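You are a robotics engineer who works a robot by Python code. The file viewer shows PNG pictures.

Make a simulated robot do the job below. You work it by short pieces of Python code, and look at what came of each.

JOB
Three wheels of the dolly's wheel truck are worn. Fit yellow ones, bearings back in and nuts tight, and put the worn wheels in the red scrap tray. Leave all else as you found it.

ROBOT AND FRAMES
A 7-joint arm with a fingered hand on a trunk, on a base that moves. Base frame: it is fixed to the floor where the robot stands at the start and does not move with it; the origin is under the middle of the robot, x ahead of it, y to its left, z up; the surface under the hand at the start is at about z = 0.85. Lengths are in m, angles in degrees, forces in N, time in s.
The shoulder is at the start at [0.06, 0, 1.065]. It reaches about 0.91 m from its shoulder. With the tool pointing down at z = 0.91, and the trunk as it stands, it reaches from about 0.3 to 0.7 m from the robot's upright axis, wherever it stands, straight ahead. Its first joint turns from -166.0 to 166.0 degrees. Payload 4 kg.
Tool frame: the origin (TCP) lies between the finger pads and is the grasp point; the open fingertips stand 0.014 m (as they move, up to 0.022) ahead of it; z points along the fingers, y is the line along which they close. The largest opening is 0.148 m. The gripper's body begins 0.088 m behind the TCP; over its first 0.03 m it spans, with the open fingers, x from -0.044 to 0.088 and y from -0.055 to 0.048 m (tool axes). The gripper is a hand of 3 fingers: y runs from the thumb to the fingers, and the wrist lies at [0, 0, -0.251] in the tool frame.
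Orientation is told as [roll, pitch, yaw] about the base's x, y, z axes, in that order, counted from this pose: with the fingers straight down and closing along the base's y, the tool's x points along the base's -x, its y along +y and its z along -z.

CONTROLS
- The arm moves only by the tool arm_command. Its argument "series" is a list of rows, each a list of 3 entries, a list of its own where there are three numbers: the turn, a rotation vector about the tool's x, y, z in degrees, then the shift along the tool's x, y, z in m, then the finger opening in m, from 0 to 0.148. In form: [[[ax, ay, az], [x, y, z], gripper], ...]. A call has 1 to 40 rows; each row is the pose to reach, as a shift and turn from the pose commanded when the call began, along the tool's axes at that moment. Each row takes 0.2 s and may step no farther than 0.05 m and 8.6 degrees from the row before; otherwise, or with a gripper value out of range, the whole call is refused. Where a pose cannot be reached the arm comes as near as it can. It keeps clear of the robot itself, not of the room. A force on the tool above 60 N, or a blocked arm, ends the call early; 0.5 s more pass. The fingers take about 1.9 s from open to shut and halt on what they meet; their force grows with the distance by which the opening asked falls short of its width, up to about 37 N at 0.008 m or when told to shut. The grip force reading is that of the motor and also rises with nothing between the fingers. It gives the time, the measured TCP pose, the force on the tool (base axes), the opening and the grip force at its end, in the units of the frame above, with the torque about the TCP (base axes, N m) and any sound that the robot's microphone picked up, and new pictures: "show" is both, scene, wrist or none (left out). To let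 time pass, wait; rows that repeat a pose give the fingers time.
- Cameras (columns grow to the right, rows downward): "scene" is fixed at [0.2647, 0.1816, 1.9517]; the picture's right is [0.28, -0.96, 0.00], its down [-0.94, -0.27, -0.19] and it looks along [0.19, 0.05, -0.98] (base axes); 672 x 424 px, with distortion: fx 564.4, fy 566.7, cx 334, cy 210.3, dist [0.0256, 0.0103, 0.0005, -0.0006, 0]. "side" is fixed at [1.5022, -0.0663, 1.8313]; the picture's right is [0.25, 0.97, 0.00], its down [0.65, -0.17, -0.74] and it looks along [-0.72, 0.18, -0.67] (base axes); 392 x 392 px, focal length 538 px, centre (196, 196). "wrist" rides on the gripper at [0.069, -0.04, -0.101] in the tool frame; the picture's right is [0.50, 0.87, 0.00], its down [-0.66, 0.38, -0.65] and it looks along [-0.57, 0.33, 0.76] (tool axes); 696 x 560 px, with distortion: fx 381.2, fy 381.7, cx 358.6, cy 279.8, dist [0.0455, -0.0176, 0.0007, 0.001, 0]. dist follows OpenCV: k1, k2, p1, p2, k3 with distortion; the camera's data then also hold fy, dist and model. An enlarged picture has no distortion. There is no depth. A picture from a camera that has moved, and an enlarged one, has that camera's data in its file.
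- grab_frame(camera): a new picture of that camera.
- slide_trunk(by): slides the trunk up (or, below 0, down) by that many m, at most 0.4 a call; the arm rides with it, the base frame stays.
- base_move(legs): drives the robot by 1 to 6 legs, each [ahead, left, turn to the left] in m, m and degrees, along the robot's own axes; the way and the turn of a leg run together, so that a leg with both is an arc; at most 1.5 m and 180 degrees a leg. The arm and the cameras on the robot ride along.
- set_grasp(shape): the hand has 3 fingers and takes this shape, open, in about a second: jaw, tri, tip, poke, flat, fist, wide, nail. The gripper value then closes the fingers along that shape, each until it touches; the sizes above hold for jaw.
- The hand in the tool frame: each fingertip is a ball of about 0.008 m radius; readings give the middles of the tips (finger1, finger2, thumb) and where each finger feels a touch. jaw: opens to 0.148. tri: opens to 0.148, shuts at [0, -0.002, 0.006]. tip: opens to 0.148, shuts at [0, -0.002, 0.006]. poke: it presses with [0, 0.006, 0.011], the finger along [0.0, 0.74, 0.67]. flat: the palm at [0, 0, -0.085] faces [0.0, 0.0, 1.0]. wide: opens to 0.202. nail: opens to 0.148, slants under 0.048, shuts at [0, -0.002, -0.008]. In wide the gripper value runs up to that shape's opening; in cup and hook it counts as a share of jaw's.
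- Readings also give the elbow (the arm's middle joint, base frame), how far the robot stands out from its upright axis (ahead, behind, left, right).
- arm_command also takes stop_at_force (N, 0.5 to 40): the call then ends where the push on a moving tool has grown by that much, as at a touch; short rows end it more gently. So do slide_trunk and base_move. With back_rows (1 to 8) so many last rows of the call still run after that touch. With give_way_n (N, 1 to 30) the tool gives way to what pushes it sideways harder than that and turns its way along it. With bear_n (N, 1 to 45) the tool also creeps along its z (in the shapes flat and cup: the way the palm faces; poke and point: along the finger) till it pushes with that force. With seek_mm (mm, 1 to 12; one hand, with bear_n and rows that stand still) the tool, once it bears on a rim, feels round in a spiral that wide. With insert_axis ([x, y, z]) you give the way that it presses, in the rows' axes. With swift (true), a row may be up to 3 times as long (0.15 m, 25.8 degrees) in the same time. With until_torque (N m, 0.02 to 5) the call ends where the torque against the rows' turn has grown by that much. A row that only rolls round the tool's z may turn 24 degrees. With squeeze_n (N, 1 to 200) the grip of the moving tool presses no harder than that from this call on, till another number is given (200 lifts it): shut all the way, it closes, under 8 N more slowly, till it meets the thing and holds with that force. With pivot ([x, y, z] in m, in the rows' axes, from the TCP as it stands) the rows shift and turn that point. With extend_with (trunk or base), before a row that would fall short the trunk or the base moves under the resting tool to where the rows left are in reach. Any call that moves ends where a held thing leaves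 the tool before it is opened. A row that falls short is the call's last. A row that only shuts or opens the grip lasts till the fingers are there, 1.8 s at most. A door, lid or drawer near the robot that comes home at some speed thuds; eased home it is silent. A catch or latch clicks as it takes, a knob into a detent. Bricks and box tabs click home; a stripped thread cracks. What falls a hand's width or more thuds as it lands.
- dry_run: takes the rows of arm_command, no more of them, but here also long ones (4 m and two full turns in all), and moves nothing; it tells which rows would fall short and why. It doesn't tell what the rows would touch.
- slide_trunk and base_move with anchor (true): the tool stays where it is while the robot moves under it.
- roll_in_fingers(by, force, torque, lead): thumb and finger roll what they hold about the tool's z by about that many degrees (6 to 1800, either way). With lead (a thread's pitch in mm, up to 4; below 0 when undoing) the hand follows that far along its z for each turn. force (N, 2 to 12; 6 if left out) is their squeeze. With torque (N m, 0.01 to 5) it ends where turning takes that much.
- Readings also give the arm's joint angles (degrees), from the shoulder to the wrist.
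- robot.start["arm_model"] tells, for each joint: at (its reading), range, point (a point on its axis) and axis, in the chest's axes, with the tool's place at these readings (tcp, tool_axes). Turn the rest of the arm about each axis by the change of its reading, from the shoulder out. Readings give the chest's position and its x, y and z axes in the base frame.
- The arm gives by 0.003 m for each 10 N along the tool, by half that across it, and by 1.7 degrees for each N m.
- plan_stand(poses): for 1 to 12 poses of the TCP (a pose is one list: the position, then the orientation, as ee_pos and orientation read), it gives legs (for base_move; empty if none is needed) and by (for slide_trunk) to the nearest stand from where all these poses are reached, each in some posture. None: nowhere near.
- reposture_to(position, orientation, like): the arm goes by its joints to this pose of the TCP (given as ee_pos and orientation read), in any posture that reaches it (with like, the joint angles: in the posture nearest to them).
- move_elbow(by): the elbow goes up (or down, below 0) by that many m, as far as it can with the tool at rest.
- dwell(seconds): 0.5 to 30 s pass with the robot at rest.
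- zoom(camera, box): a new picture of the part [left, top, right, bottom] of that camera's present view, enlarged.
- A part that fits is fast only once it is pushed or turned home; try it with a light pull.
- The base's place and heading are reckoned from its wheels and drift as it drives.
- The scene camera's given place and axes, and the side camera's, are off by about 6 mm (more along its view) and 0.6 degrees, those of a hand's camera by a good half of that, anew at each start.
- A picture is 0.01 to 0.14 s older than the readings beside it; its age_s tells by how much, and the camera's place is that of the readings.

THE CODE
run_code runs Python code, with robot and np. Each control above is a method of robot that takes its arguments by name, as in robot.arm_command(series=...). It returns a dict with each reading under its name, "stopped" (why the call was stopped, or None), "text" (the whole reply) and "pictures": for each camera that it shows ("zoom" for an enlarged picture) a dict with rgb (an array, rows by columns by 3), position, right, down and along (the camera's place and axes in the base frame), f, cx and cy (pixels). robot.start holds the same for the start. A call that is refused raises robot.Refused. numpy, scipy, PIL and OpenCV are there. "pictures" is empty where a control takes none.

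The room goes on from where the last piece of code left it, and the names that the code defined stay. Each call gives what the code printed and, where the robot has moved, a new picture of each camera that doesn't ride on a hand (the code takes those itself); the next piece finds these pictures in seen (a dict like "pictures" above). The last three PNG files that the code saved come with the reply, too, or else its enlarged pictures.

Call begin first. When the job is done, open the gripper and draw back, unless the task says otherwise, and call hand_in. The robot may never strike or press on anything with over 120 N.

Request:
begin()

```text
The code runs in /workdir/runs/start0.
time_s: 0.0
ee_pos: [0.3909, -0.066, 1.1341]
orientation: [0.1, 0.0, 0.0]
contact_force: [-0.1, -0.4, -0.6]
moment: [-0.01, 0.0, -0.03]
width: 0.1481
grasp_force: 0.0
shape: jaw
fingertips: [[0.0708, 0.0406, 0.0064], [-0.0705, 0.0418, 0.0066], [0.0, -0.0817, 0.0053]]
joint angles: [-35.0, -5.8, -42.8, 103.8, -4.0, 80.5, -96.9]
elbow: [0.0673, -0.0249, 1.4022]
trunk travel left (down, up): [-0.5, 0.09]
robot x, y, heading: [0.0026, -0.0005, 0.0]
stands out: [0.473, 0.285, 0.338, 0.261]
chest position: [-0.0, -0.0001, 1.0639]
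chest axes: [[1.0, 0.0, 0.0], [0.0, 1.0, -0.0001], [0.0, 0.0001, 1.0]]
at 0 s; pictures: scene, side
```

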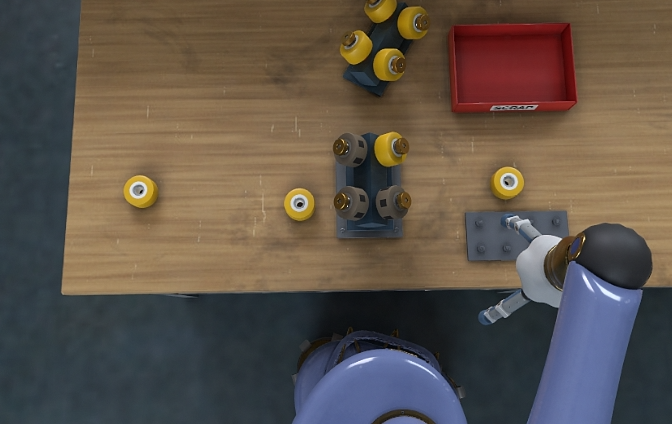

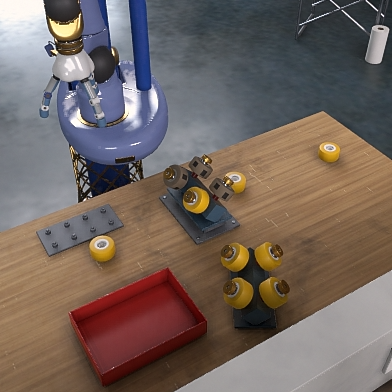

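```python
import numpy as np, cv2
from PIL import Image
print(robot.start.keys())
print(robot.start['arm_model'])
def save(p,name):
    Image.fromarray(p['rgb']).save(name)
r=robot.zoom(camera='scene',box=[310,110,430,250]); save(r['pictures']['zoom'],'a.png'); print(r['text'])
r=robot.zoom(camera='side',box=[150,140,260,250]); save(r['pictures']['zoom'],'b.png'); print(r['text'])
r=robot.zoom(camera='side',box=[200,230,310,340]); save(r['pictures']['zoom'],'c.png')
print({k:(v if k!='rgb' else v.shape) for k,v in r['pictures']['zoom'].items()})
```

```text
dict_keys(['stopped', 'text', 'time_s', 'ee_pos', 'orientation', 'contact_force', 'moment', 'width', 'grasp_force', 'shape', 'fingertips', 'joint angles', 'elbow', 'trunk travel left (down, up)', 'robot x, y, heading', 'stands out', 'chest position', 'chest axes', 'pictures', 'arm_model'])
{'at': [-35.04, -5.83, -42.8, 103.8, -4.02, 80.5, -96.94], 'range': [[-164.0, 164.0], [-84.0, 118.0], [-147.0, 147.0], [2.0, 147.0], [-164.0, 164.0], [-115.0, 115.0], [-172.0, 172.0]], 'point': [[0.06, 0.0, -0.1617], [0.06, -0.0001, 0.0002], [0.0516, -0.0059, 0.1007], [0.0681, -0.0247, 0.3378], [0.175, -0.0403, 0.3566], [0.3903, -0.0666, 0.3204], [0.3903, -0.0666, 0.2504]], 'axis': [[0.0, 0.0001, -1.0], [-0.5741, 0.8188, 0.0], [-0.0832, -0.0584, 0.9948], [0.1322, 0.9888, 0.0691], [0.9791, -0.1194, -0.1649], [0.121, 0.9927, -0.0001], [0.0001, -0.0002, -1.0]], 'slides': [False, False, False, False, False, False, False], 'tcp': [0.3904, -0.0666, 0.0697], 'tool_axes': [[-1.0, 0.0001, -0.0001], [0.0001, 1.0, -0.0002], [0.0001, -0.0002, -1.0]]}
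3.03 times; it has an f, cx and cy of its own
3.56 times; it has an f, cx and cy of its own
{'position': array([ 1.5022, -0.0663,  1.8313]), 'right': array([0.2457, 0.9694, 0.    ]), 'down': array([ 0.652 , -0.1653, -0.7399]), 'along': array([-0.7173,  0.1818, -0.6727]), 'f': 1919.0, 'cx': -14.3, 'cy': -121.2, 'age_s': 0.061, 'rgb': (392, 392, 3)}
at 0 s; pictures: a.png, b.png, c.png
```

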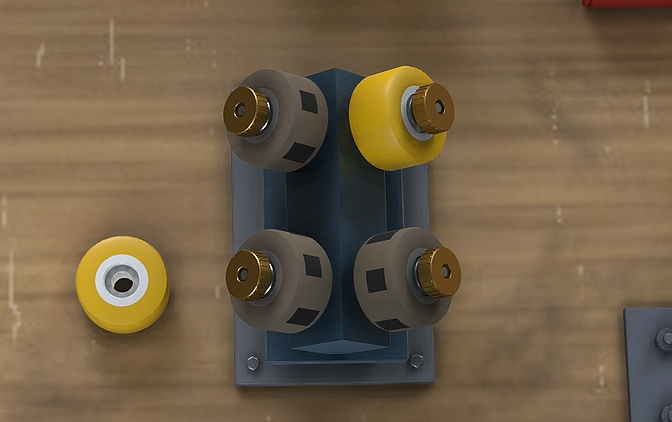

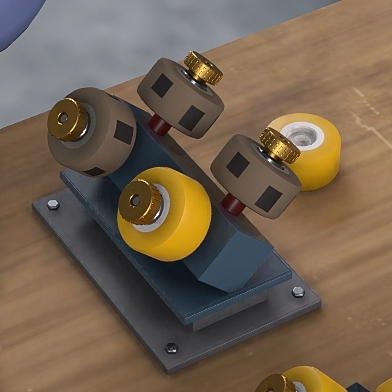

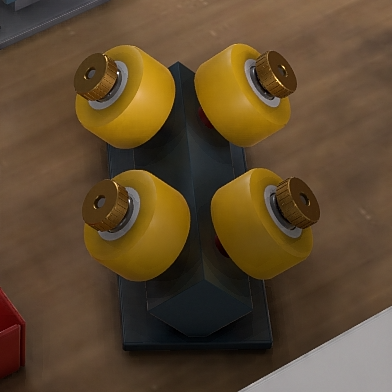

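```python
def Z(cam,box,name):
    r=robot.zoom(camera=cam,box=box); p=r['pictures']['zoom']; save(p,name); return p
pa=Z('scene',[455,160,575,275],'a.png')
pb=Z('side',[30,180,130,280],'b.png')
pc=Z('scene',[325,170,420,235],'c.png')
```

```text
at 0 s; pictures: a.png, b.png, c.png
```

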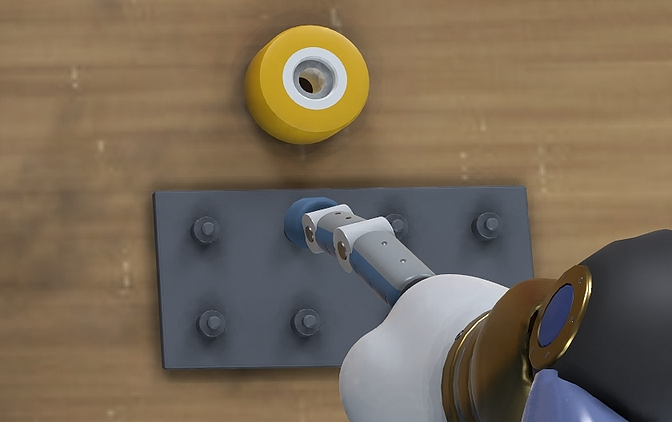

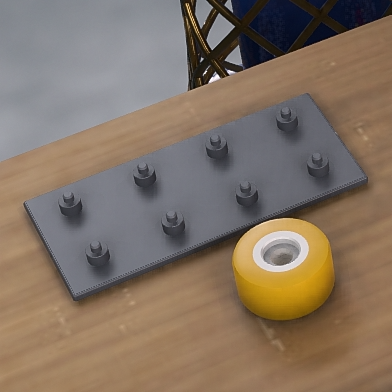

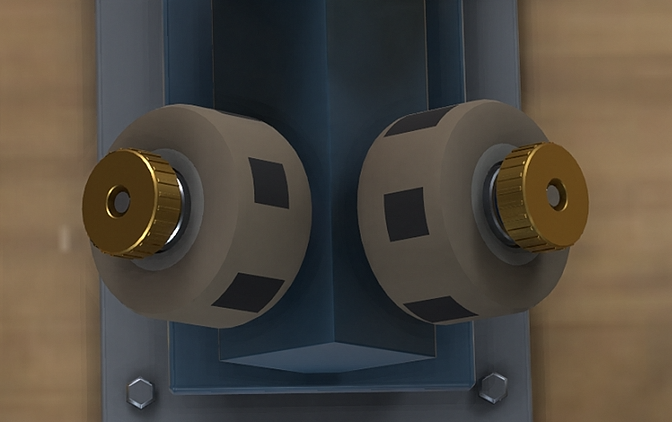

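```python
r=robot.grab_frame(camera='wrist'); save(r['pictures']['wrist'],'a.png'); print(r['text']); print({k:(v if k!='rgb' else v.shape) for k,v in r['pictures']['wrist'].items()})
pb=Z('scene',[105,165,180,215],'b.png')
pc=Z('side',[160,145,225,210],'c.png')
```

```text
taken
{'position': array([ 0.322 , -0.1056,  1.2355]), 'right': array([-0.4998,  0.8662,  0.001 ]), 'down': array([0.656 , 0.3777, 0.6535]), 'along': array([ 0.5657,  0.3273, -0.7569]), 'f': 381.2, 'cx': 358.6, 'cy': 279.8, 'fy': 381.7, 'dist': array([ 0.0455, -0.0176,  0.0007,  0.001 ,  0.    ]), 'model': 'radial', 'age_s': 0.054, 'rgb': (560, 696, 3)}
at 0 s; pictures: a.png, b.png, c.png
```

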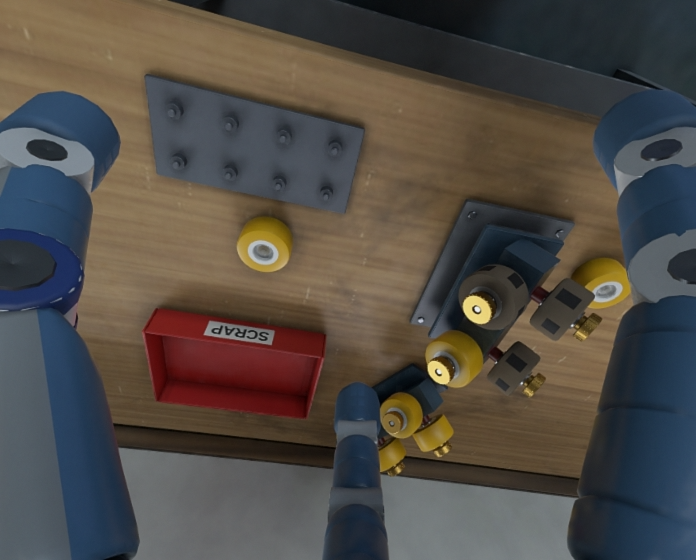

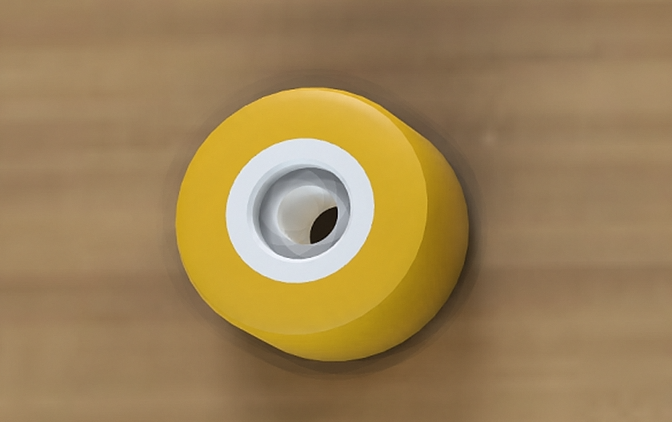

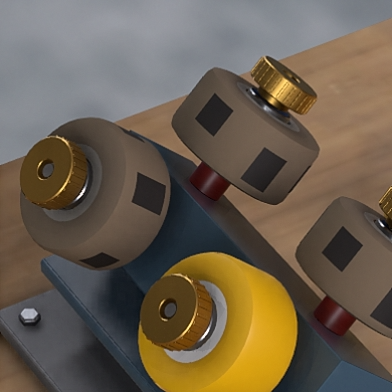

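```python
from scipy.spatial.transform import Rotation as Rot
def ray(p,u,v):
    fx=p['f']; fy=p.get('fy',fx)
    if p.get('dist') is not None:
        K=np.array([[fx,0,p['cx']],[0,fy,p['cy']],[0,0,1.]])
        x,y=cv2.undistortPoints(np.array([[[u,v]]],float),K,np.array(p['dist'],float))[0,0]
    else:
        x=(u-p['cx'])/fx; y=(v-p['cy'])/fy
    d=x*np.array(p['right'])+y*np.array(p['down'])+np.array(p['along'])
    return np.array(p['position'],float), d/np.linalg.norm(d)
def proj(p,P):
    P=np.atleast_2d(np.array(P,float))-p['position']
    c=np.stack([P@p['right'],P@p['down'],P@p['along']],1)
    fx=p['f']; fy=p.get('fy',fx)
    K=np.array([[fx,0,p['cx']],[0,fy,p['cy']],[0,0,1.]])
    d=np.array(p['dist'],float) if p.get('dist') is not None else np.zeros(5)
    return cv2.projectPoints(c,np.zeros(3),np.zeros(3),K,d)[0][:,0,:]
def onz(p,u,v,z):
    o,d=ray(p,u,v); return o+d*(z-o[2])/d[2]
def tri(obs):
    A=np.zeros((3,3)); b=np.zeros(3); rs=[]
    for p,u,v in obs:
        o,d=ray(p,u,v); M=np.eye(3)-np.outer(d,d); A+=M; b+=M@o; rs.append((o,M))
    X=np.linalg.solve(A,b)
    return X,[round(float(np.linalg.norm(M@(X-o))),4) for o,M in rs]
np.set_printoptions(precision=4,suppress=True)
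pw0=r['pictures']['wrist']
ps=Z('scene',[310,110,430,250],'a.png'); pd=Z('side',[150,140,260,250],'b.png')
nuts={'NR':((445,272),(63,117),(477,309)),'FR':((439,108),(135,201),(439,371)),'NL':((243,274),(206,62),(590,328)),'FL':((240,110),(283,139),(537,386))}
for k,(a,b,c) in nuts.items():
    print(k,tri([(ps,*a),(pd,*b)]),tri([(ps,*a),(pd,*b),(pw0,*c)]))
print('bolt',tri([(ps,417,361),(pd,52,204),(pw0,472,215)]), tri([(ps,253,363),(pw0,560,234)]),tri([(pd,172,348),(pw0,420,320)]))
for u,v in [(141,190),(299,203),(509,181)]:
    print(onz(robot.start['pictures']['scene'],u,v,0.88))
print(robot.start['pictures'].keys())
```

```text
NR (array([0.5005, 0.1173, 0.9845]), [0.0013, 0.0013]) (array([0.4954, 0.1188, 0.98  ]), [0.0063, 0.002, 0.0063])
FR (array([0.5954, 0.1456, 0.9838]), [0.0016, 0.0016]) (array([0.5911, 0.1477, 0.9796]), [0.0057, 0.0026, 0.0061])
NL (array([0.4666, 0.2288, 0.9853]), [0.0017, 0.0017]) (array([0.4608, 0.2306, 0.9807]), [0.007, 0.0018, 0.0069])
FL (array([0.5609, 0.2576, 0.9854]), [0.0019, 0.0019]) (array([0.556 , 0.2599, 0.9812]), [0.0065, 0.0025, 0.0065])
bolt (array([0.4599, 0.1137, 0.8682]), [0.0077, 0.0017, 0.0076]) (array([0.429 , 0.215 , 0.8714]), [0.0077, 0.0077]) (array([0.62  , 0.1645, 0.8654]), [0.0018, 0.0018])
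[0.4026 0.6117 0.88  ]
[0.4632 0.3097 0.88  ]
[ 0.619  -0.0715  0.88  ]
dict_keys(['scene', 'wrist', 'side'])
at 0 s; pictures: a.png, b.png
```

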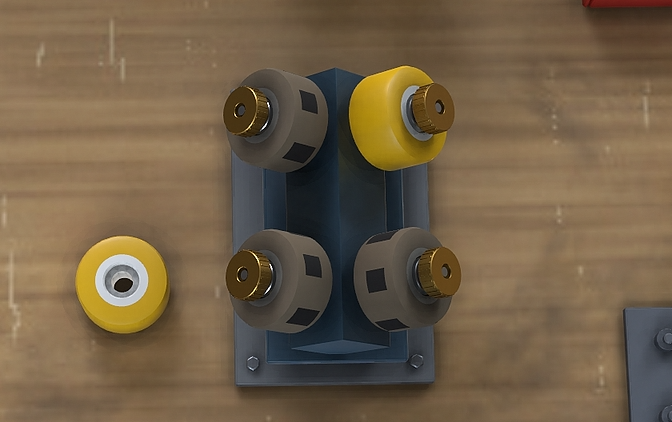

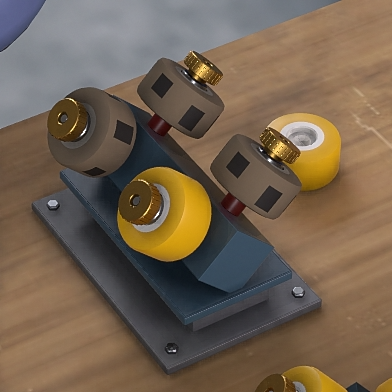

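```python
R0=np.diag([-1.,1,-1])
def ori2R(o): return Rot.from_euler('xyz',o,degrees=True).as_matrix()@R0
def R2ori(R): return Rot.from_matrix(R@R0.T).as_euler('xyz',degrees=True)
S={'r':robot.start,'w':0.148}
def upd(r):
    S['r']=r; S['p']=np.array(r['ee_pos'],float); S['R']=ori2R(r['orientation']); return r
upd(robot.start)
def st(r=None):
    r=r or S['r']
    print('t',r.get('time_s'),'pos',r['ee_pos'],'ori',r['orientation'],'F',r['contact_force'],'M',r['moment'],'w',r['width'],'g',r['grasp_force'],'stop',r['stopped'])
for sh in ['tip','tri','nail']:
    r=upd(robot.set_grasp(shape=sh)); print(sh,r['fingertips'])
    for w in [0.06,0.03,0.02]:
        r=upd(robot.arm_command(series=[[[0,0,0],[0,0,0],w]]*2)); print(w,r['width'],r['fingertips'])
print(r['text'])
```

```text
tip [[0.0708, 0.0406, 0.0064], [-0.0705, 0.0418, 0.0066], [0.0, -0.0817, 0.0053]]
0.06 0.0596 [[0.0318, 0.0195, 0.0056], [-0.0321, 0.0185, 0.006], [-0.0002, -0.0381, 0.0052]]
0.03 0.0306 [[0.0183, 0.0107, 0.0062], [-0.0193, 0.0105, 0.0065], [-0.0004, -0.0231, 0.0058]]
0.02 0.0198 [[0.0151, 0.0088, 0.0051], [-0.0154, 0.0076, 0.0058], [0.0001, -0.0178, 0.006]]
tri [[0.0699, 0.0399, 0.006], [-0.0688, 0.0399, 0.006], [-0.0003, -0.0821, 0.0067]]
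0.06 0.0586 [[0.0321, 0.0191, 0.0054], [-0.0328, 0.019, 0.0058], [-0.0007, -0.0368, 0.0063]]
0.03 0.0301 [[0.018, 0.0112, 0.0044], [-0.0177, 0.0095, 0.0043], [0.0001, -0.0224, 0.0048]]
0.02 0.0188 [[0.014, 0.008, 0.0052], [-0.0142, 0.0096, 0.0063], [-0.0007, -0.018, 0.0064]]
nail [[0.0705, 0.0399, 0.0068], [-0.069, 0.0409, 0.0072], [0.0006, -0.081, 0.0061]]
0.06 0.0581 [[0.0307, 0.0181, -0.0025], [-0.0307, 0.018, -0.0016], [-0.0001, -0.037, -0.0022]]
0.03 0.0295 [[0.0178, 0.0107, -0.0084], [-0.0176, 0.0108, -0.0083], [0.0003, -0.0248, -0.0078]]
0.02 0.0188 [[0.0155, 0.0083, -0.0084], [-0.0147, 0.0083, -0.0085], [0.0004, -0.0183, -0.0085]]
time_s: 18.1
ee_pos: [0.3909, -0.066, 1.1341]
orientation: [0.1, 0.0, 0.0]
contact_force: [0.1, 0.2, -0.3]
mean force: [0.09, -0.17, -0.19]
moment: [-0.03, 0.01, 0.02]
width: 0.0188
grasp_force: 0.1
shape: nail
fingertips: [[0.0155, 0.0083, -0.0084], [-0.0147, 0.0083, -0.0085], [0.0004, -0.0183, -0.0085]]
joint angles: [-35.0, -5.8, -42.8, 103.8, -4.0, 80.5, -96.9]
elbow: [0.0673, -0.0249, 1.4022]
joints allow a turn about the tool's z of: [270.0, -130.0]
trunk travel left (down, up): [-0.5, 0.09]
robot x, y, heading: [0.0026, -0.0005, 0.0]
stands out: [0.456, 0.285, 0.338, 0.261]
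chest position: [-0.0, -0.0002, 1.0639]
chest axes: [[1.0, 0.0, 0.0], [0.0, 1.0, 0.0], [0.0, 0.0, 1.0]]
at 18 s; pictures: scene, side
```

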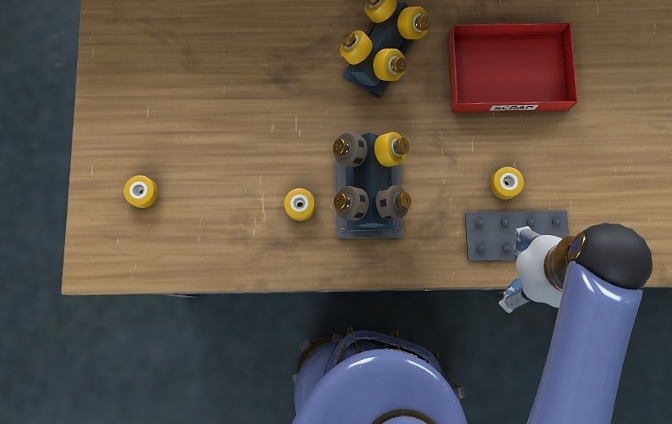

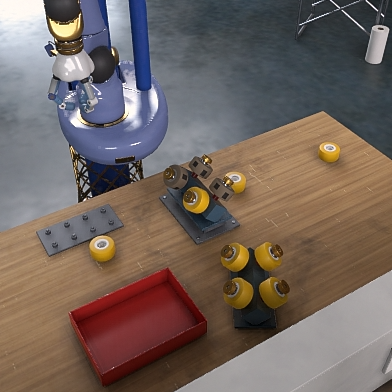

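```python
from scipy.spatial.transform import Slerp
S['cp']=S['p'].copy(); S['cR']=S['R'].copy(); S['w']=0.02
def sync():
    S['cp']=S['p'].copy(); S['cR']=S['R'].copy()
def row(p,R,w):
    return [ [float(x) for x in Rot.from_matrix(S['cR'].T@R).as_rotvec(degrees=True)], [float(x) for x in S['cR'].T@(np.array(p)-S['cp'])], float(w)]
def interp(p0,Ra,p1,Rb,step,ang):
    rv=Rot.from_matrix(Ra.T@Rb).as_rotvec()
    n=int(max(1,np.ceil(np.linalg.norm(p1-p0)/step),np.ceil(np.degrees(np.linalg.norm(rv))/ang)))
    return [(p0+(p1-p0)*i/n, Ra@Rot.from_rotvec(rv*i/n).as_matrix()) for i in range(1,n+1)]
def run(poses,w=None,show=None,**kw):
    if w is None: w=S['w']
    r=None
    for i in range(0,len(poses),40):
        ch=poses[i:i+40]
        a=dict(kw)
        if show and i+40>=len(poses): a['show']=show
        r=upd(robot.arm_command(series=[row(p,R,w) for p,R in ch],**a)); S['w']=w
        if r['stopped']:
            sync(); print('STOPPED:',r['stopped']); return r
        S['cp']=np.array(ch[-1][0],float); S['cR']=ch[-1][1].copy()
        if 'bear_n' in kw or 'give_way_n' in kw: sync()
    return r
def goto(p=None,R=None,w=None,step=0.035,ang=7.5,hold=0,**kw):
    p=S['cp'] if p is None else np.array(p,float); R=S['cR'] if R is None else R
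    poses=interp(S['cp'],S['cR'],p,R,step,ang)+[(p,R)]*hold
    r=run(poses,w,**kw)
    e=S['p']-p; ea=np.degrees(np.linalg.norm(Rot.from_matrix(R.T@S['R']).as_rotvec()))
    if not r['stopped'] and 'bear_n' not in kw and (np.linalg.norm(e)>0.003 or ea>1.2): print('ERR',e,ea); print(r['text'])
    return r
def dry(pl):
    r=robot.dry_run(series=[row(p,R,S['w']) for p,R in pl]); return r['text']
VIEWS=[]
def look(name=None):
    p=robot.grab_frame(camera='wrist')['pictures']['wrist']
    p['tp']=S['p'].copy(); p['tR']=S['R'].copy()
    if name: save(p,name)
    return p
def WZ(box,name=None):
    p=robot.zoom(camera='wrist',box=[int(b) for b in box])['pictures']['zoom']
    p['tp']=S['p'].copy(); p['tR']=S['R'].copy()
    if name: save(p,name)
    return p
def shape(s):
    r=upd(robot.set_grasp(shape=s)); S['w']=0.148; return r
def Rdown(yaw): return ori2R([0,0,yaw])
shape('tip')
print(dry([([0.5,0.17,1.08],Rdown(0))]))
r=goto([0.5,0.17,1.08],Rdown(0),hold=2); st(); print(r['text'])
v1=look('a.png')
```

```text
every row is in reach
fingertips at the last pose, as now bent (base frame): [[0.428, 0.21, 1.074], [0.57, 0.21, 1.074], [0.499, 0.088, 1.074]]
t 21.2 pos [0.4999, 0.1723, 1.0798] ori [0.0, 0.1, 0.0] F [0.1, -0.3, -0.2] M [0.01, 0.02, -0.02] w 0.1469 g 0.0 stop None
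time_s: 21.2
ee_pos: [0.4999, 0.1723, 1.0798]
orientation: [0.0, 0.1, 0.0]
contact_force: [0.1, -0.3, -0.2]
mean force: [0.6, 0.01, 0.01]
moment: [0.01, 0.02, -0.02]
width: 0.1469
grasp_force: 0.0
shape: tip
fingertips: [[0.0702, 0.0412, 0.0062], [-0.0709, 0.0406, 0.0059], [0.0004, -0.0823, 0.0065]]
joint angles: [-43.9, 22.2, -30.9, 83.3, 11.4, 77.8, -77.5]
elbow: [0.1848, 0.0952, 1.3661]
joints allow a turn about the tool's z of: [280.0, -100.0]
trunk travel left (down, up): [-0.5, 0.09]
robot x, y, heading: [0.0026, -0.0005, 0.0]
stands out: [0.583, 0.285, 0.338, 0.261]
chest position: [-0.0, -0.0001, 1.0639]
chest axes: [[1.0, 0.0, -0.0001], [0.0, 1.0, -0.0001], [0.0001, 0.0001, 1.0]]
at 21 s; pictures: scene, side, a.png
```

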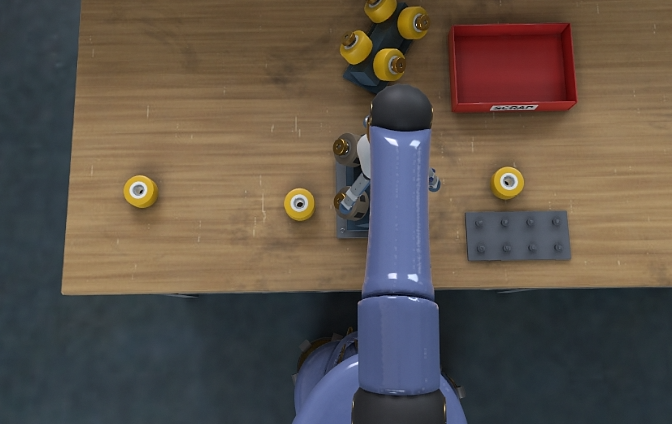

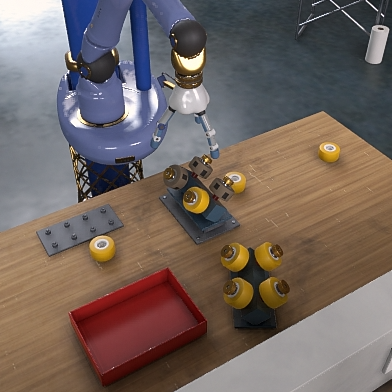

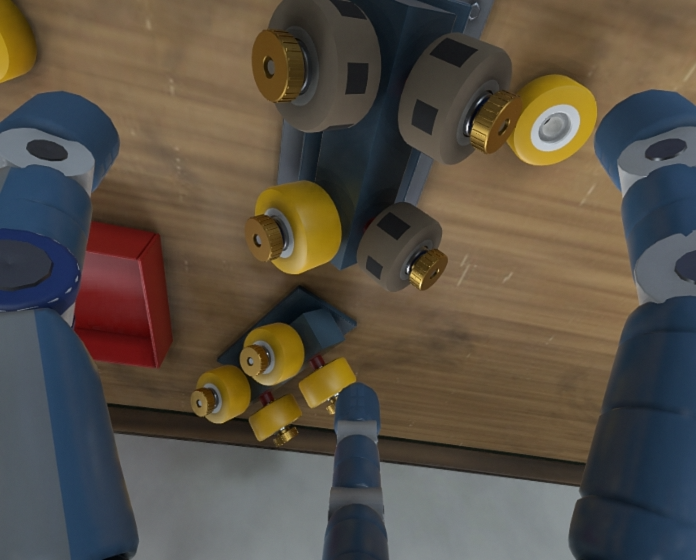

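```python
CAMP=S['R'].T@(v1['position']-S['p']); CAMR=S['R'].T@np.stack([v1['right'],v1['down'],v1['along']],1)
print(CAMP,CAMR)
def fine(p=None,R=None,w=None,tol=0.0003,n=3,**kw):
    p=S['cp'].copy() if p is None else np.array(p,float); R=S['cR'].copy() if R is None else R
    r=goto(p,R,w,hold=1,**kw)
    if r['stopped']: return r
    for i in range(n):
        e=np.linalg.norm(S['p']-p); ea=np.degrees(np.linalg.norm(Rot.from_matrix(R.T@S['R']).as_rotvec()))
        if e<tol and ea<0.2: break
        if e>0.006 or ea>2: print('too far off',e,ea); break
        sync(); r=run([(p,R)]*2)
    return r
def viewpose(T,R,d): return np.array(T)-R@(CAMP+d*CAMR[:,2])
sc=seen['scene']
PL=onz(sc,517,236,0.855); print(PL)
CAL=[]
for yaw,d in [(0,0.30),(60,0.28),(-60,0.28),(-120,0.28),(-180,0.30)]:
    R=Rdown(yaw); p=viewpose(PL,R,d); print(yaw,p,dry([(p,R)])[:120])
```

```text
[ 0.0699 -0.0394 -0.1013] [[ 0.4996 -0.6557 -0.5662]
 [ 0.8662  0.3787  0.3257]
 [ 0.0009 -0.6533  0.7571]]
[ 0.5236 -0.1166  0.855 ]
0 [ 0.4236 -0.175   0.9809] every row is in reach
fingertips at the last pose, as now bent (base frame): [[0.352, -0.135, 0.975], [0.494, -0.135, 0.
60 [ 0.5241 -0.2193  0.9657] every row is in reach
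fingertips at the last pose, as now bent (base frame): [[0.453, -0.261, 0.96], [0.524, -0.138, 0.9
-60 [ 0.4344 -0.0658  0.9657] every row is in reach
fingertips at the last pose, as now bent (base frame): [[0.434, 0.015, 0.96], [0.505, -0.108, 0.96
-120 [ 0.523  -0.014   0.9657] every row is in reach
fingertips at the last pose, as now bent (base frame): [[0.593, 0.026, 0.96], [0.522, -0.097, 0.96
-180 [ 0.6235 -0.0583  0.9809] every row is in reach
fingertips at the last pose, as now bent (base frame): [[0.694, -0.1, 0.975], [0.552, -0.1, 0.975]
at 21 s; pictures: scene, side
```

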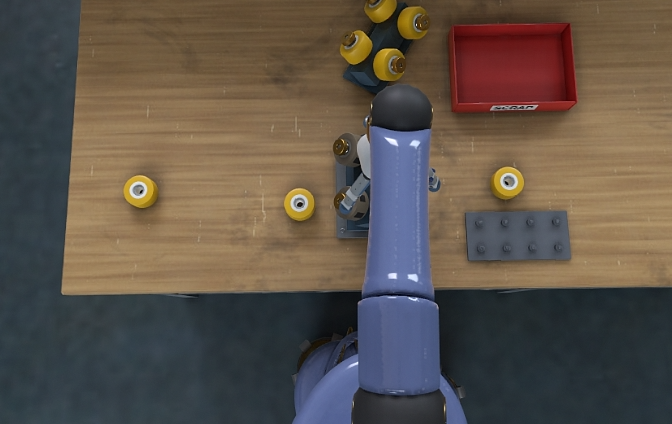

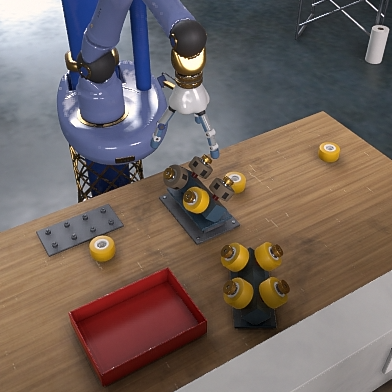

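```python
goto([0.47,-0.12,1.08],Rdown(0))
for yaw,d in [(60,0.28),(0,0.30),(-60,0.28),(-120,0.28),(-180,0.30)]:
    R=Rdown(yaw); p=viewpose(PL,R,d)
    goto(p,R,hold=2); v=look(); v['cp']=S['cp'].copy(); v['cR']=S['cR'].copy(); v['z']=WZ([174,140,522,420]); CAL.append(v)
    Rc=np.stack([v['right'],v['down'],v['along']],1)
    print(yaw,S['p']-p,S['r']['orientation'],S['R'].T@(v['position']-S['p']),R.T@(v['position']-p),Rot.from_matrix(R.T@Rc@CAMR.T).as_rotvec(degrees=True))
Image.fromarray(np.hstack([CAL[0]['rgb'],CAL[1]['rgb']])).save('a.png')
Image.fromarray(np.hstack([CAL[2]['rgb'],CAL[3]['rgb']])).save('b.png')
Image.fromarray(np.hstack([CAL[4]['rgb'],CAL[4]['z']['rgb']])).save('c.png')
```

```text
60 [-0.0007 -0.002   0.0012] [-0.2, 0.1, 60.0] [ 0.0666 -0.0415 -0.1014] [ 0.0685 -0.0415 -0.1029] [ 0.0222  0.214  -0.0867]
0 [-0.0017 -0.0012  0.0004] [-0.3, -0.2, 0.3] [ 0.0683 -0.0381 -0.101 ] [ 0.0702 -0.0391 -0.1014] [ 0.254  -0.1589 -0.2502]
-60 [-0.0003 -0.0001  0.0007] [0.0, -0.2, -60.1] [ 0.0685 -0.0391 -0.102 ] [ 0.0689 -0.0393 -0.1025] [ 0.1116 -0.3598  0.1678]
-120 [-0.0003 -0.0013 -0.0006] [0.0, -0.3, -120.0] [ 0.0708 -0.0391 -0.1006] [ 0.07   -0.0387 -0.0996] [ 0.0025 -0.2202 -0.0812]
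-180 [-0.0014 -0.0022  0.0004] [0.3, 0.1, -180.1] [ 0.0695 -0.0416 -0.1   ] [ 0.068  -0.0398 -0.1003] [-0.3128 -0.0387 -0.1102]
Traceback (most recent call last):
  File "code8", line 10, in <module>
    Image.fromarray(np.hstack([CAL[4]['rgb'],CAL[4]['z']['rgb']])).save('c.png')
                    ~~~~~~~~~^^^^^^^^^^^^^^^^^^^^^^^^^^^^^^^^^^^^
ValueError: all the input array dimensions except for the concatenation axis must match exactly, but along dimension 0, the array at index 0 has size 560 and the array at index 1 has size 562
at 35 s; pictures: scene, side, a.png, b.png
```

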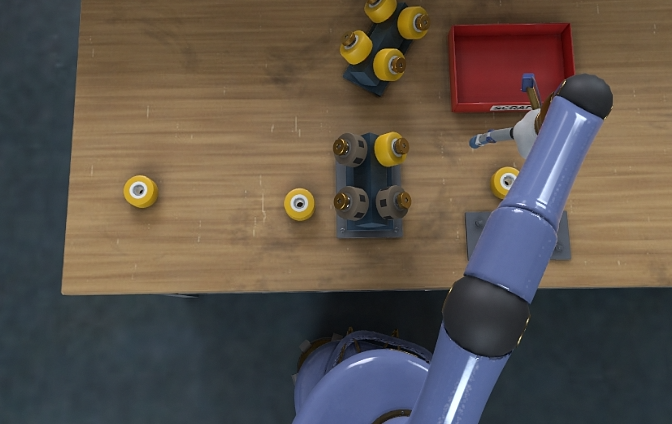

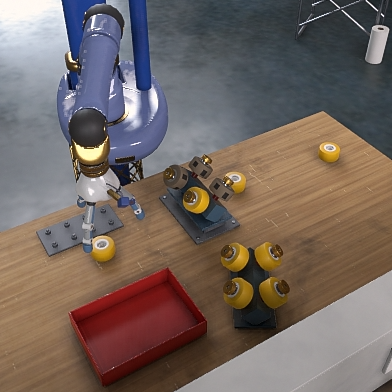

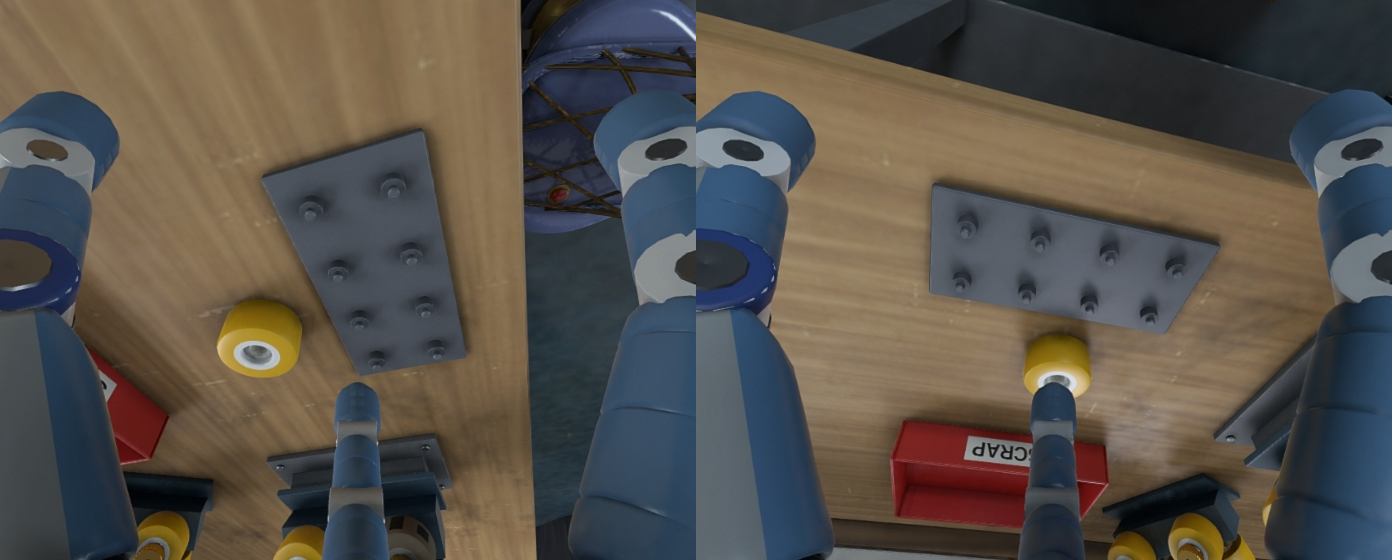

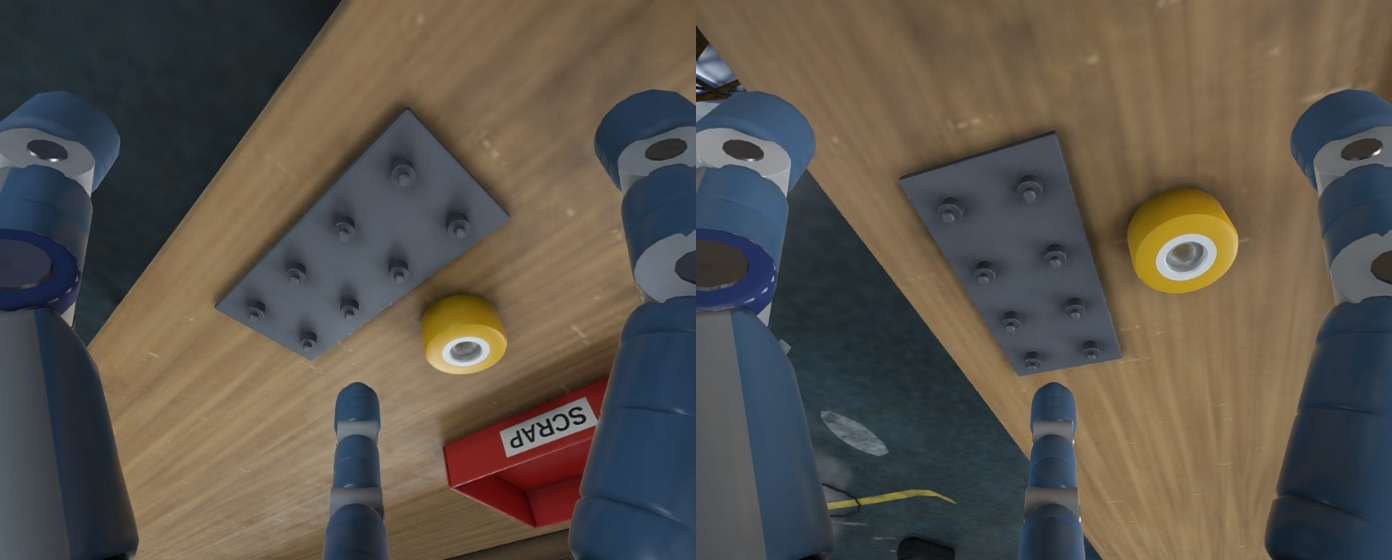

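```python
def hs(ims,name):
    h=max(i.shape[0] for i in ims)
    Image.fromarray(np.hstack([np.pad(i,((0,h-i.shape[0]),(0,0),(0,0))) for i in ims])).save(name)
hs([CAL[0]['z']['rgb'],CAL[1]['z']['rgb']],'a.png');hs([CAL[2]['z']['rgb'],CAL[3]['z']['rgb']],'b.png');hs([CAL[4]['z']['rgb'],CAL[4]['rgb']],'c.png')
for v in CAL: print(v['position'],v['z']['position'],v['along'],v['z']['along'],v['z']['f'],v['z']['cx'],v['z']['cy'],v['z']['rgb'].shape)
```

```text
[ 0.5258 -0.2994  1.0686] [ 0.5258 -0.2994  1.0686] [-0.0012  0.6507 -0.7594] [-0.0012  0.6507 -0.7594] 769.0 369.2 280.7 (562, 696, 3)
[ 0.3534 -0.2141  1.0823] [ 0.3534 -0.2141  1.0823] [ 0.5669  0.3249 -0.757 ] [ 0.5669  0.3249 -0.757 ] 769.0 369.2 280.7 (562, 696, 3)
[ 0.3659 -0.0257  1.0682] [ 0.3659 -0.0257  1.0682] [ 0.5654 -0.334  -0.7542] [ 0.5654 -0.334  -0.7542] 769.0 369.2 280.7 (562, 696, 3)
[0.5245 0.066  1.0653] [0.5245 0.066  1.0653] [-0.0015 -0.6558 -0.755 ] [-0.0015 -0.6558 -0.755 ] 769.0 369.2 280.7 (562, 696, 3)
[ 0.6915 -0.0185  1.0812] [ 0.6915 -0.0185  1.0812] [-0.5661 -0.331  -0.755 ] [-0.5661 -0.331  -0.755 ] 769.0 369.2 280.7 (562, 696, 3)
at 35 s; pictures: a.png, b.png, c.png
```

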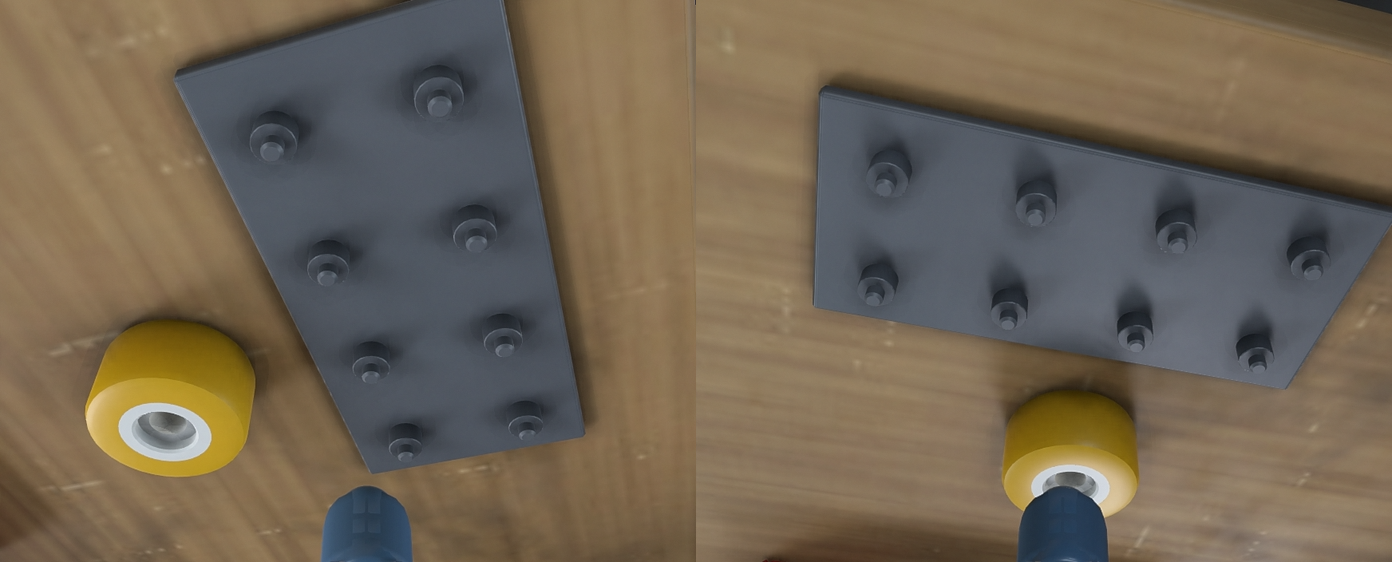

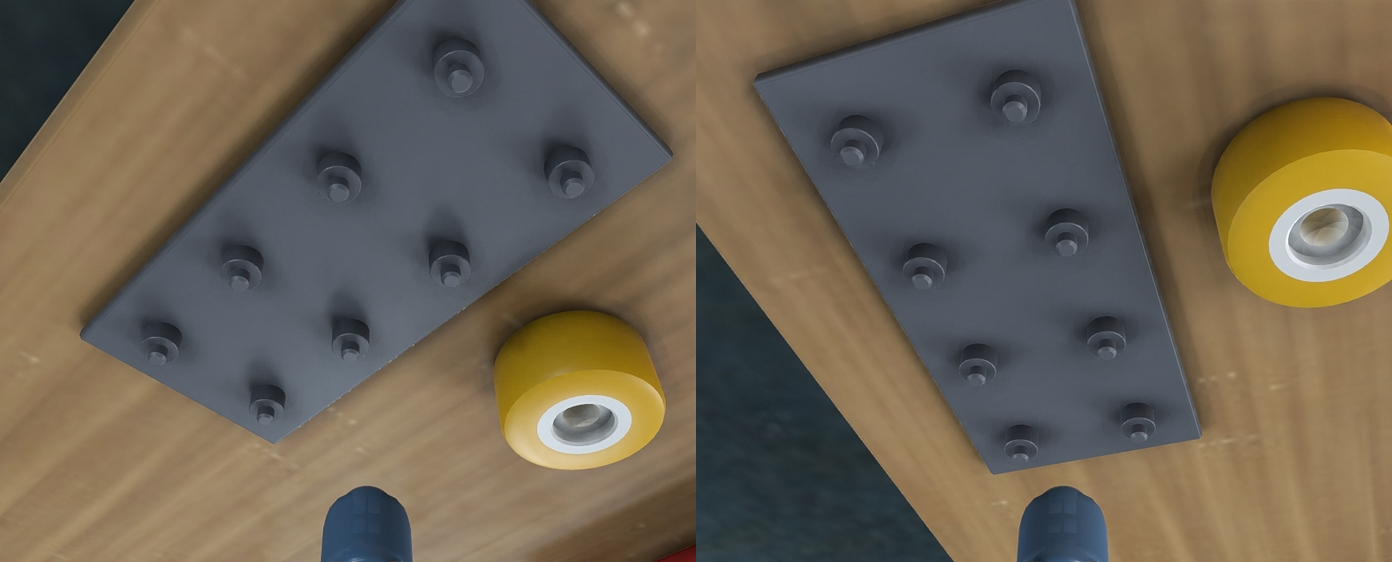

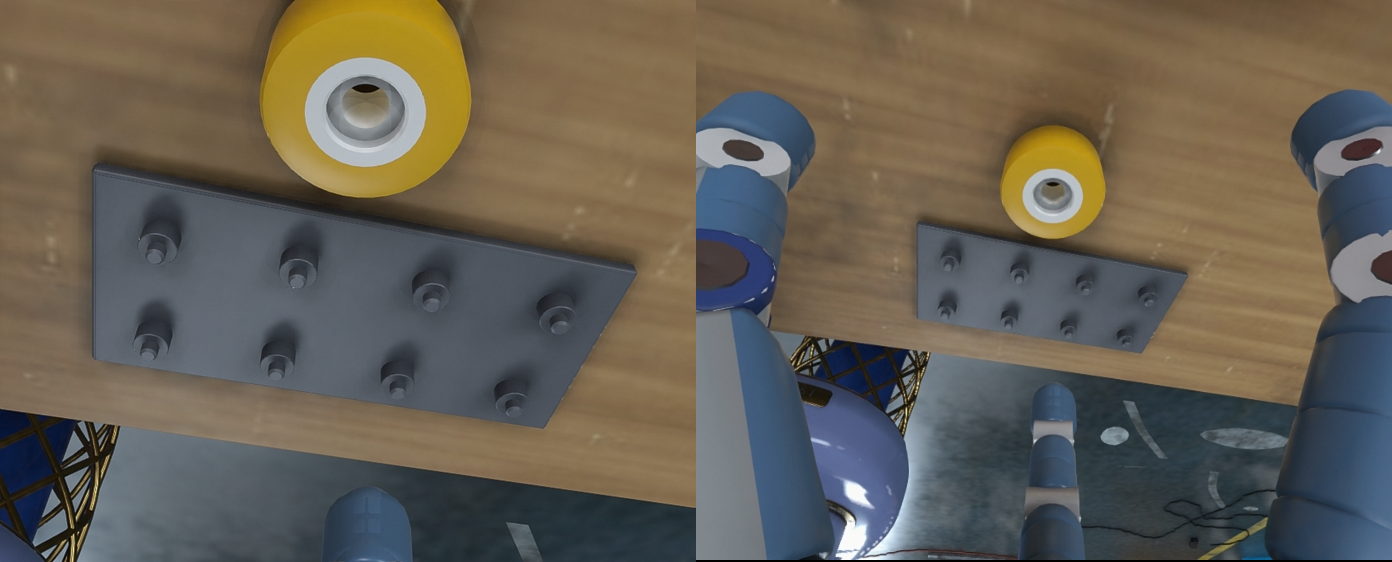

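```python
from scipy.optimize import least_squares
OB=[dict(F3=(272,151),N3=(439,105),F2=(327,277),N2=(476,242),F1=(371,374),N1=(504,348),F0=(405,454),N0=(526,432)),
dict(N3=(188,186),N2=(338,216),N1=(481,244),N0=(617,271),F3=(177,298),F2=(312,322),F1=(440,345),F0=(562,366)),
dict(N0=(461,82),N1=(339,192),N2=(239,283),N3=(157,358),F0=(574,185),F1=(451,279),F2=(350,353),F3=(265,416)),
dict(N0=(155,156),F0=(318,111),N1=(226,280),F1=(370,247),N2=(280,378),F2=(411,351),N3=(324,456),F3=(444,434)),
dict(F0=(154,255),F1=(296,280),F2=(431,303),F3=(560,326),N0=(148,353),N1=(276,372),N2=(398,391),N3=(514,409))]
CAMP=np.array([0.069,-0.04,-0.101])
def camR(p): 
    M=np.stack([p['right'],p['down'],p['along']],1); u,_,vt=np.linalg.svd(M); return u@vt
CAMR=Rot.from_matrix([v['cR'].T@camR(v) for v in CAL]).mean().as_matrix()
def setcam(p,pos,Rc):
    q=dict(p); q['position']=pos; q['right'],q['down'],q['along']=Rc[:,0],Rc[:,1],Rc[:,2]; return q
def peg(g,k):
    c,s=np.cos(g[3]),np.sin(g[3]); a=(0.5 if k[0]=='F' else -0.5)*g[4]; b=(1.5-int(k[1]))*g[5]
    return np.array([g[0]+c*a-s*b,g[1]+s*a+c*b,g[2]])
def base(v,mode):
    if mode=='cam': return v['position'],camR(v)
    if mode=='cmd': return v['cp']+v['cR']@CAMP, v['cR']@CAMR
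    if mode=='ee': return v['tp']+v['tR']@CAMP, v['tR']@CAMR
def res(x,mode):
    out=[]
    for v,ob in zip(CAL,OB):
        pos,Rc=base(v,mode)
        q=setcam(v['z'],pos+Rc@x[:3],Rc@Rot.from_rotvec(x[3:6]).as_matrix())
        out.append((proj(q,[peg(x[6:],k) for k in ob])-np.array(list(ob.values()))).ravel())
    return np.concatenate(out+[x[:3]/0.003,x[3:6]/0.006])
for mode in ['cam','cmd','ee']:
    s=least_squares(res,[0,0,0,0,0,0,0.52,-0.115,0.87,0.29,0.05,0.05],args=(mode,))
    print(mode,np.sqrt(np.mean(s.fun**2)),s.x[:3],np.degrees(s.x[3:6]),s.x[6:]); print(s.fun[:80].reshape(5,8,2).mean(1).round(1).tolist())
```

```text
cam 1.6272407620046332 [ 0.0058 -0.009  -0.0068] [ 0.3187 -1.1081  0.8495] [ 0.5064 -0.1172  0.8589  0.272   0.0534  0.0533]
[[1.5, 0.5], [-2.7, 0.1], [2.4, -0.8], [-1.2, 1.1], [0.1, -0.9]]
cmd 1.53326659936591 [0.0013 0.0002 0.0002] [ 0.1054 -0.192  -0.1959] [ 0.5068 -0.1171  0.8734  0.2968  0.05    0.05  ]
[[0.0, 0.4], [0.4, -2.3], [-0.3, 3.0], [0.4, -2.0], [-0.5, 0.9]]
ee 1.5002352024295198 [ 0.0013  0.0009 -0.0023] [ 0.2001 -0.2785  0.1502] [ 0.5061 -0.1185  0.8743  0.2912  0.0504  0.0505]
[[1.7, 1.2], [-0.0, -0.8], [-2.1, 2.2], [1.3, -1.5], [-0.8, -1.3]]
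at 35 s; pictures: none, as the robot has not moved
```

```python
TH=np.radians(16.8); EX=np.array([np.cos(TH),np.sin(TH),0]); EY=np.array([-np.sin(TH),np.cos(TH),0]); EZ=np.array([0,0,1.])
def axis(side,t=30): 
    t=np.radians(t); return EZ*np.cos(t)+EY*np.sin(t)*(1 if side=='L' else -1)
def Rax(a,yaw):
    a=np.array(a)/np.linalg.norm(a); c=np.cross(EZ,a); n=np.linalg.norm(c)
    T=Rot.from_rotvec(c/n*np.arctan2(n,a[2])).as_matrix() if n>1e-9 else np.eye(3)
    return T@Rdown(yaw)
NUT={'NR':np.array([0.490,0.119,0.980]),'FR':np.array([0.586,0.148,0.980]),'NL':np.array([0.456,0.231,0.980]),'FL':np.array([0.552,0.260,0.980])}
goto([0.55,-0.03,1.06],Rdown(-90))
for k in ['NR','NL','FL']:
    for yaw in [0,-60,-120,-180]:
        a=axis(k[1]); print(k,yaw,dry([(NUT[k]+a*0.08,Rax(a,yaw)),(NUT[k]-a*0.03,Rax(a,yaw))]).split('\nfingertips')[0][:200])
```

```text
NR 0 every row is in reach
NR -60 every row is in reach
NR -120 every row is in reach
NR -180 every row is in reach
NL 0 every row is in reach
NL -60 every row is in reach
NL -120 every row is in reach
NL -180 every row is in reach
FL 0 every row is in reach
FL -60 every row is in reach
FL -120 every row is in reach
FL -180 every row is in reach
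at 37 s; pictures: scene, side
```

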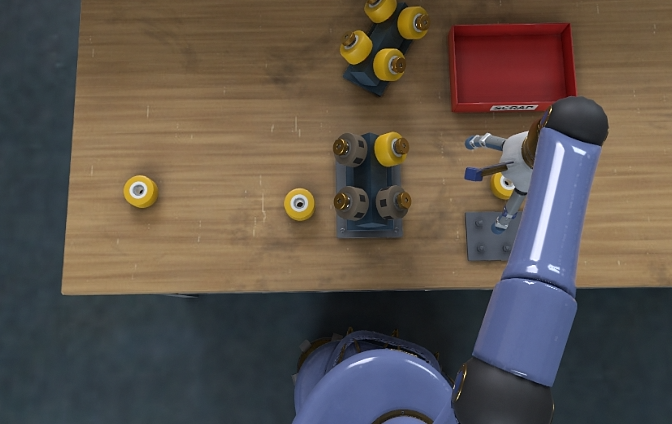

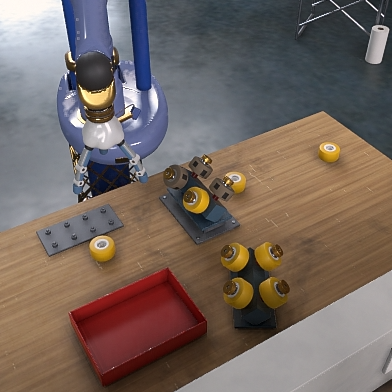

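```python
def view(T,half=60,name=None):
    v=look(); v['cp']=S['cp'].copy(); v['cR']=S['cR'].copy(); v['q']=S['r']['joint angles']
    u=proj(v,T)[0]; u=np.clip(u,[half*1.24+1,half+1],[695-half*1.24,559-half])
    v['z']=WZ([u[0]-half*1.24,u[1]-half,u[0]+half*1.24,u[1]+half],name); return v
a=axis('R'); goto(NUT['NR']+a*0.10,Rax(a,-60))
VN={'NR':[],'NL':[],'FL':[]}
for yaw in [-60,-150,30]:
    goto(NUT['NR']+a*0.05,Rax(a,yaw),hold=2); st()
    VN['NR'].append(view(NUT['NR']-a*0.025,85))
for v,n in zip(VN['NR'],'abc'): hs([v['rgb'],v['z']['rgb']],n+'.png')
```

```text
t 39.8 pos [0.4956, 0.0939, 1.0237] ori [7.3, 29.0, -58.2] F [-0.7, 0.3, -0.1] M [0.06, -0.02, 0.03] w 0.1469 g 0.1 stop None
t 42.9 pos [0.4968, 0.0956, 1.0228] ori [-29.4, 6.4, -151.7] F [0.1, -0.6, -0.1] M [0.02, -0.03, 0.01] w 0.1469 g 0.1 stop None
ERR [-0.0015 -0.0019 -0.0013] 23.38674570918662
time_s: 47.8
ee_pos: [0.4957, 0.0932, 1.022]
orientation: [24.6, -17.2, 49.6]
contact_force: [-0.7, 0.3, -0.2]
moment: [0.01, -0.01, -0.02]
width: 0.1469
grasp_force: 0.0
shape: tip
fingertips: [[0.0702, 0.0412, 0.0062], [-0.0709, 0.0406, 0.0059], [0.0004, -0.0823, 0.0065]]
joint angles: [-46.9, 60.5, -90.6, 94.0, 74.5, 114.9, 172.7]
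elbow: [0.2828, 0.1894, 1.2288]
out of reach, approached as far as the arm can: row 22 (row 22: joint 6, 7 at its end (1 is at the shoulder); short by 0.002 m and 8.0 degrees)
joints allow a turn about the tool's z of: [0.0, -360.0]
trunk travel left (down, up): [-0.5, 0.09]
robot x, y, heading: [0.0026, -0.0005, 0.0]
stands out: [0.589, 0.285, 0.338, 0.261]
chest position: [0.0003, 0.0004, 1.0634]
chest axes: [[1.0, 0.0001, -0.0002], [-0.0001, 1.0, -0.0002], [0.0002, 0.0002, 1.0]]
t 47.8 pos [0.4957, 0.0932, 1.022] ori [24.6, -17.2, 49.6] F [-0.7, 0.3, -0.2] M [0.01, -0.01, -0.02] w 0.1469 g 0.0 stop None
at 48 s; pictures: scene, side, a.png, b.png, c.png
```

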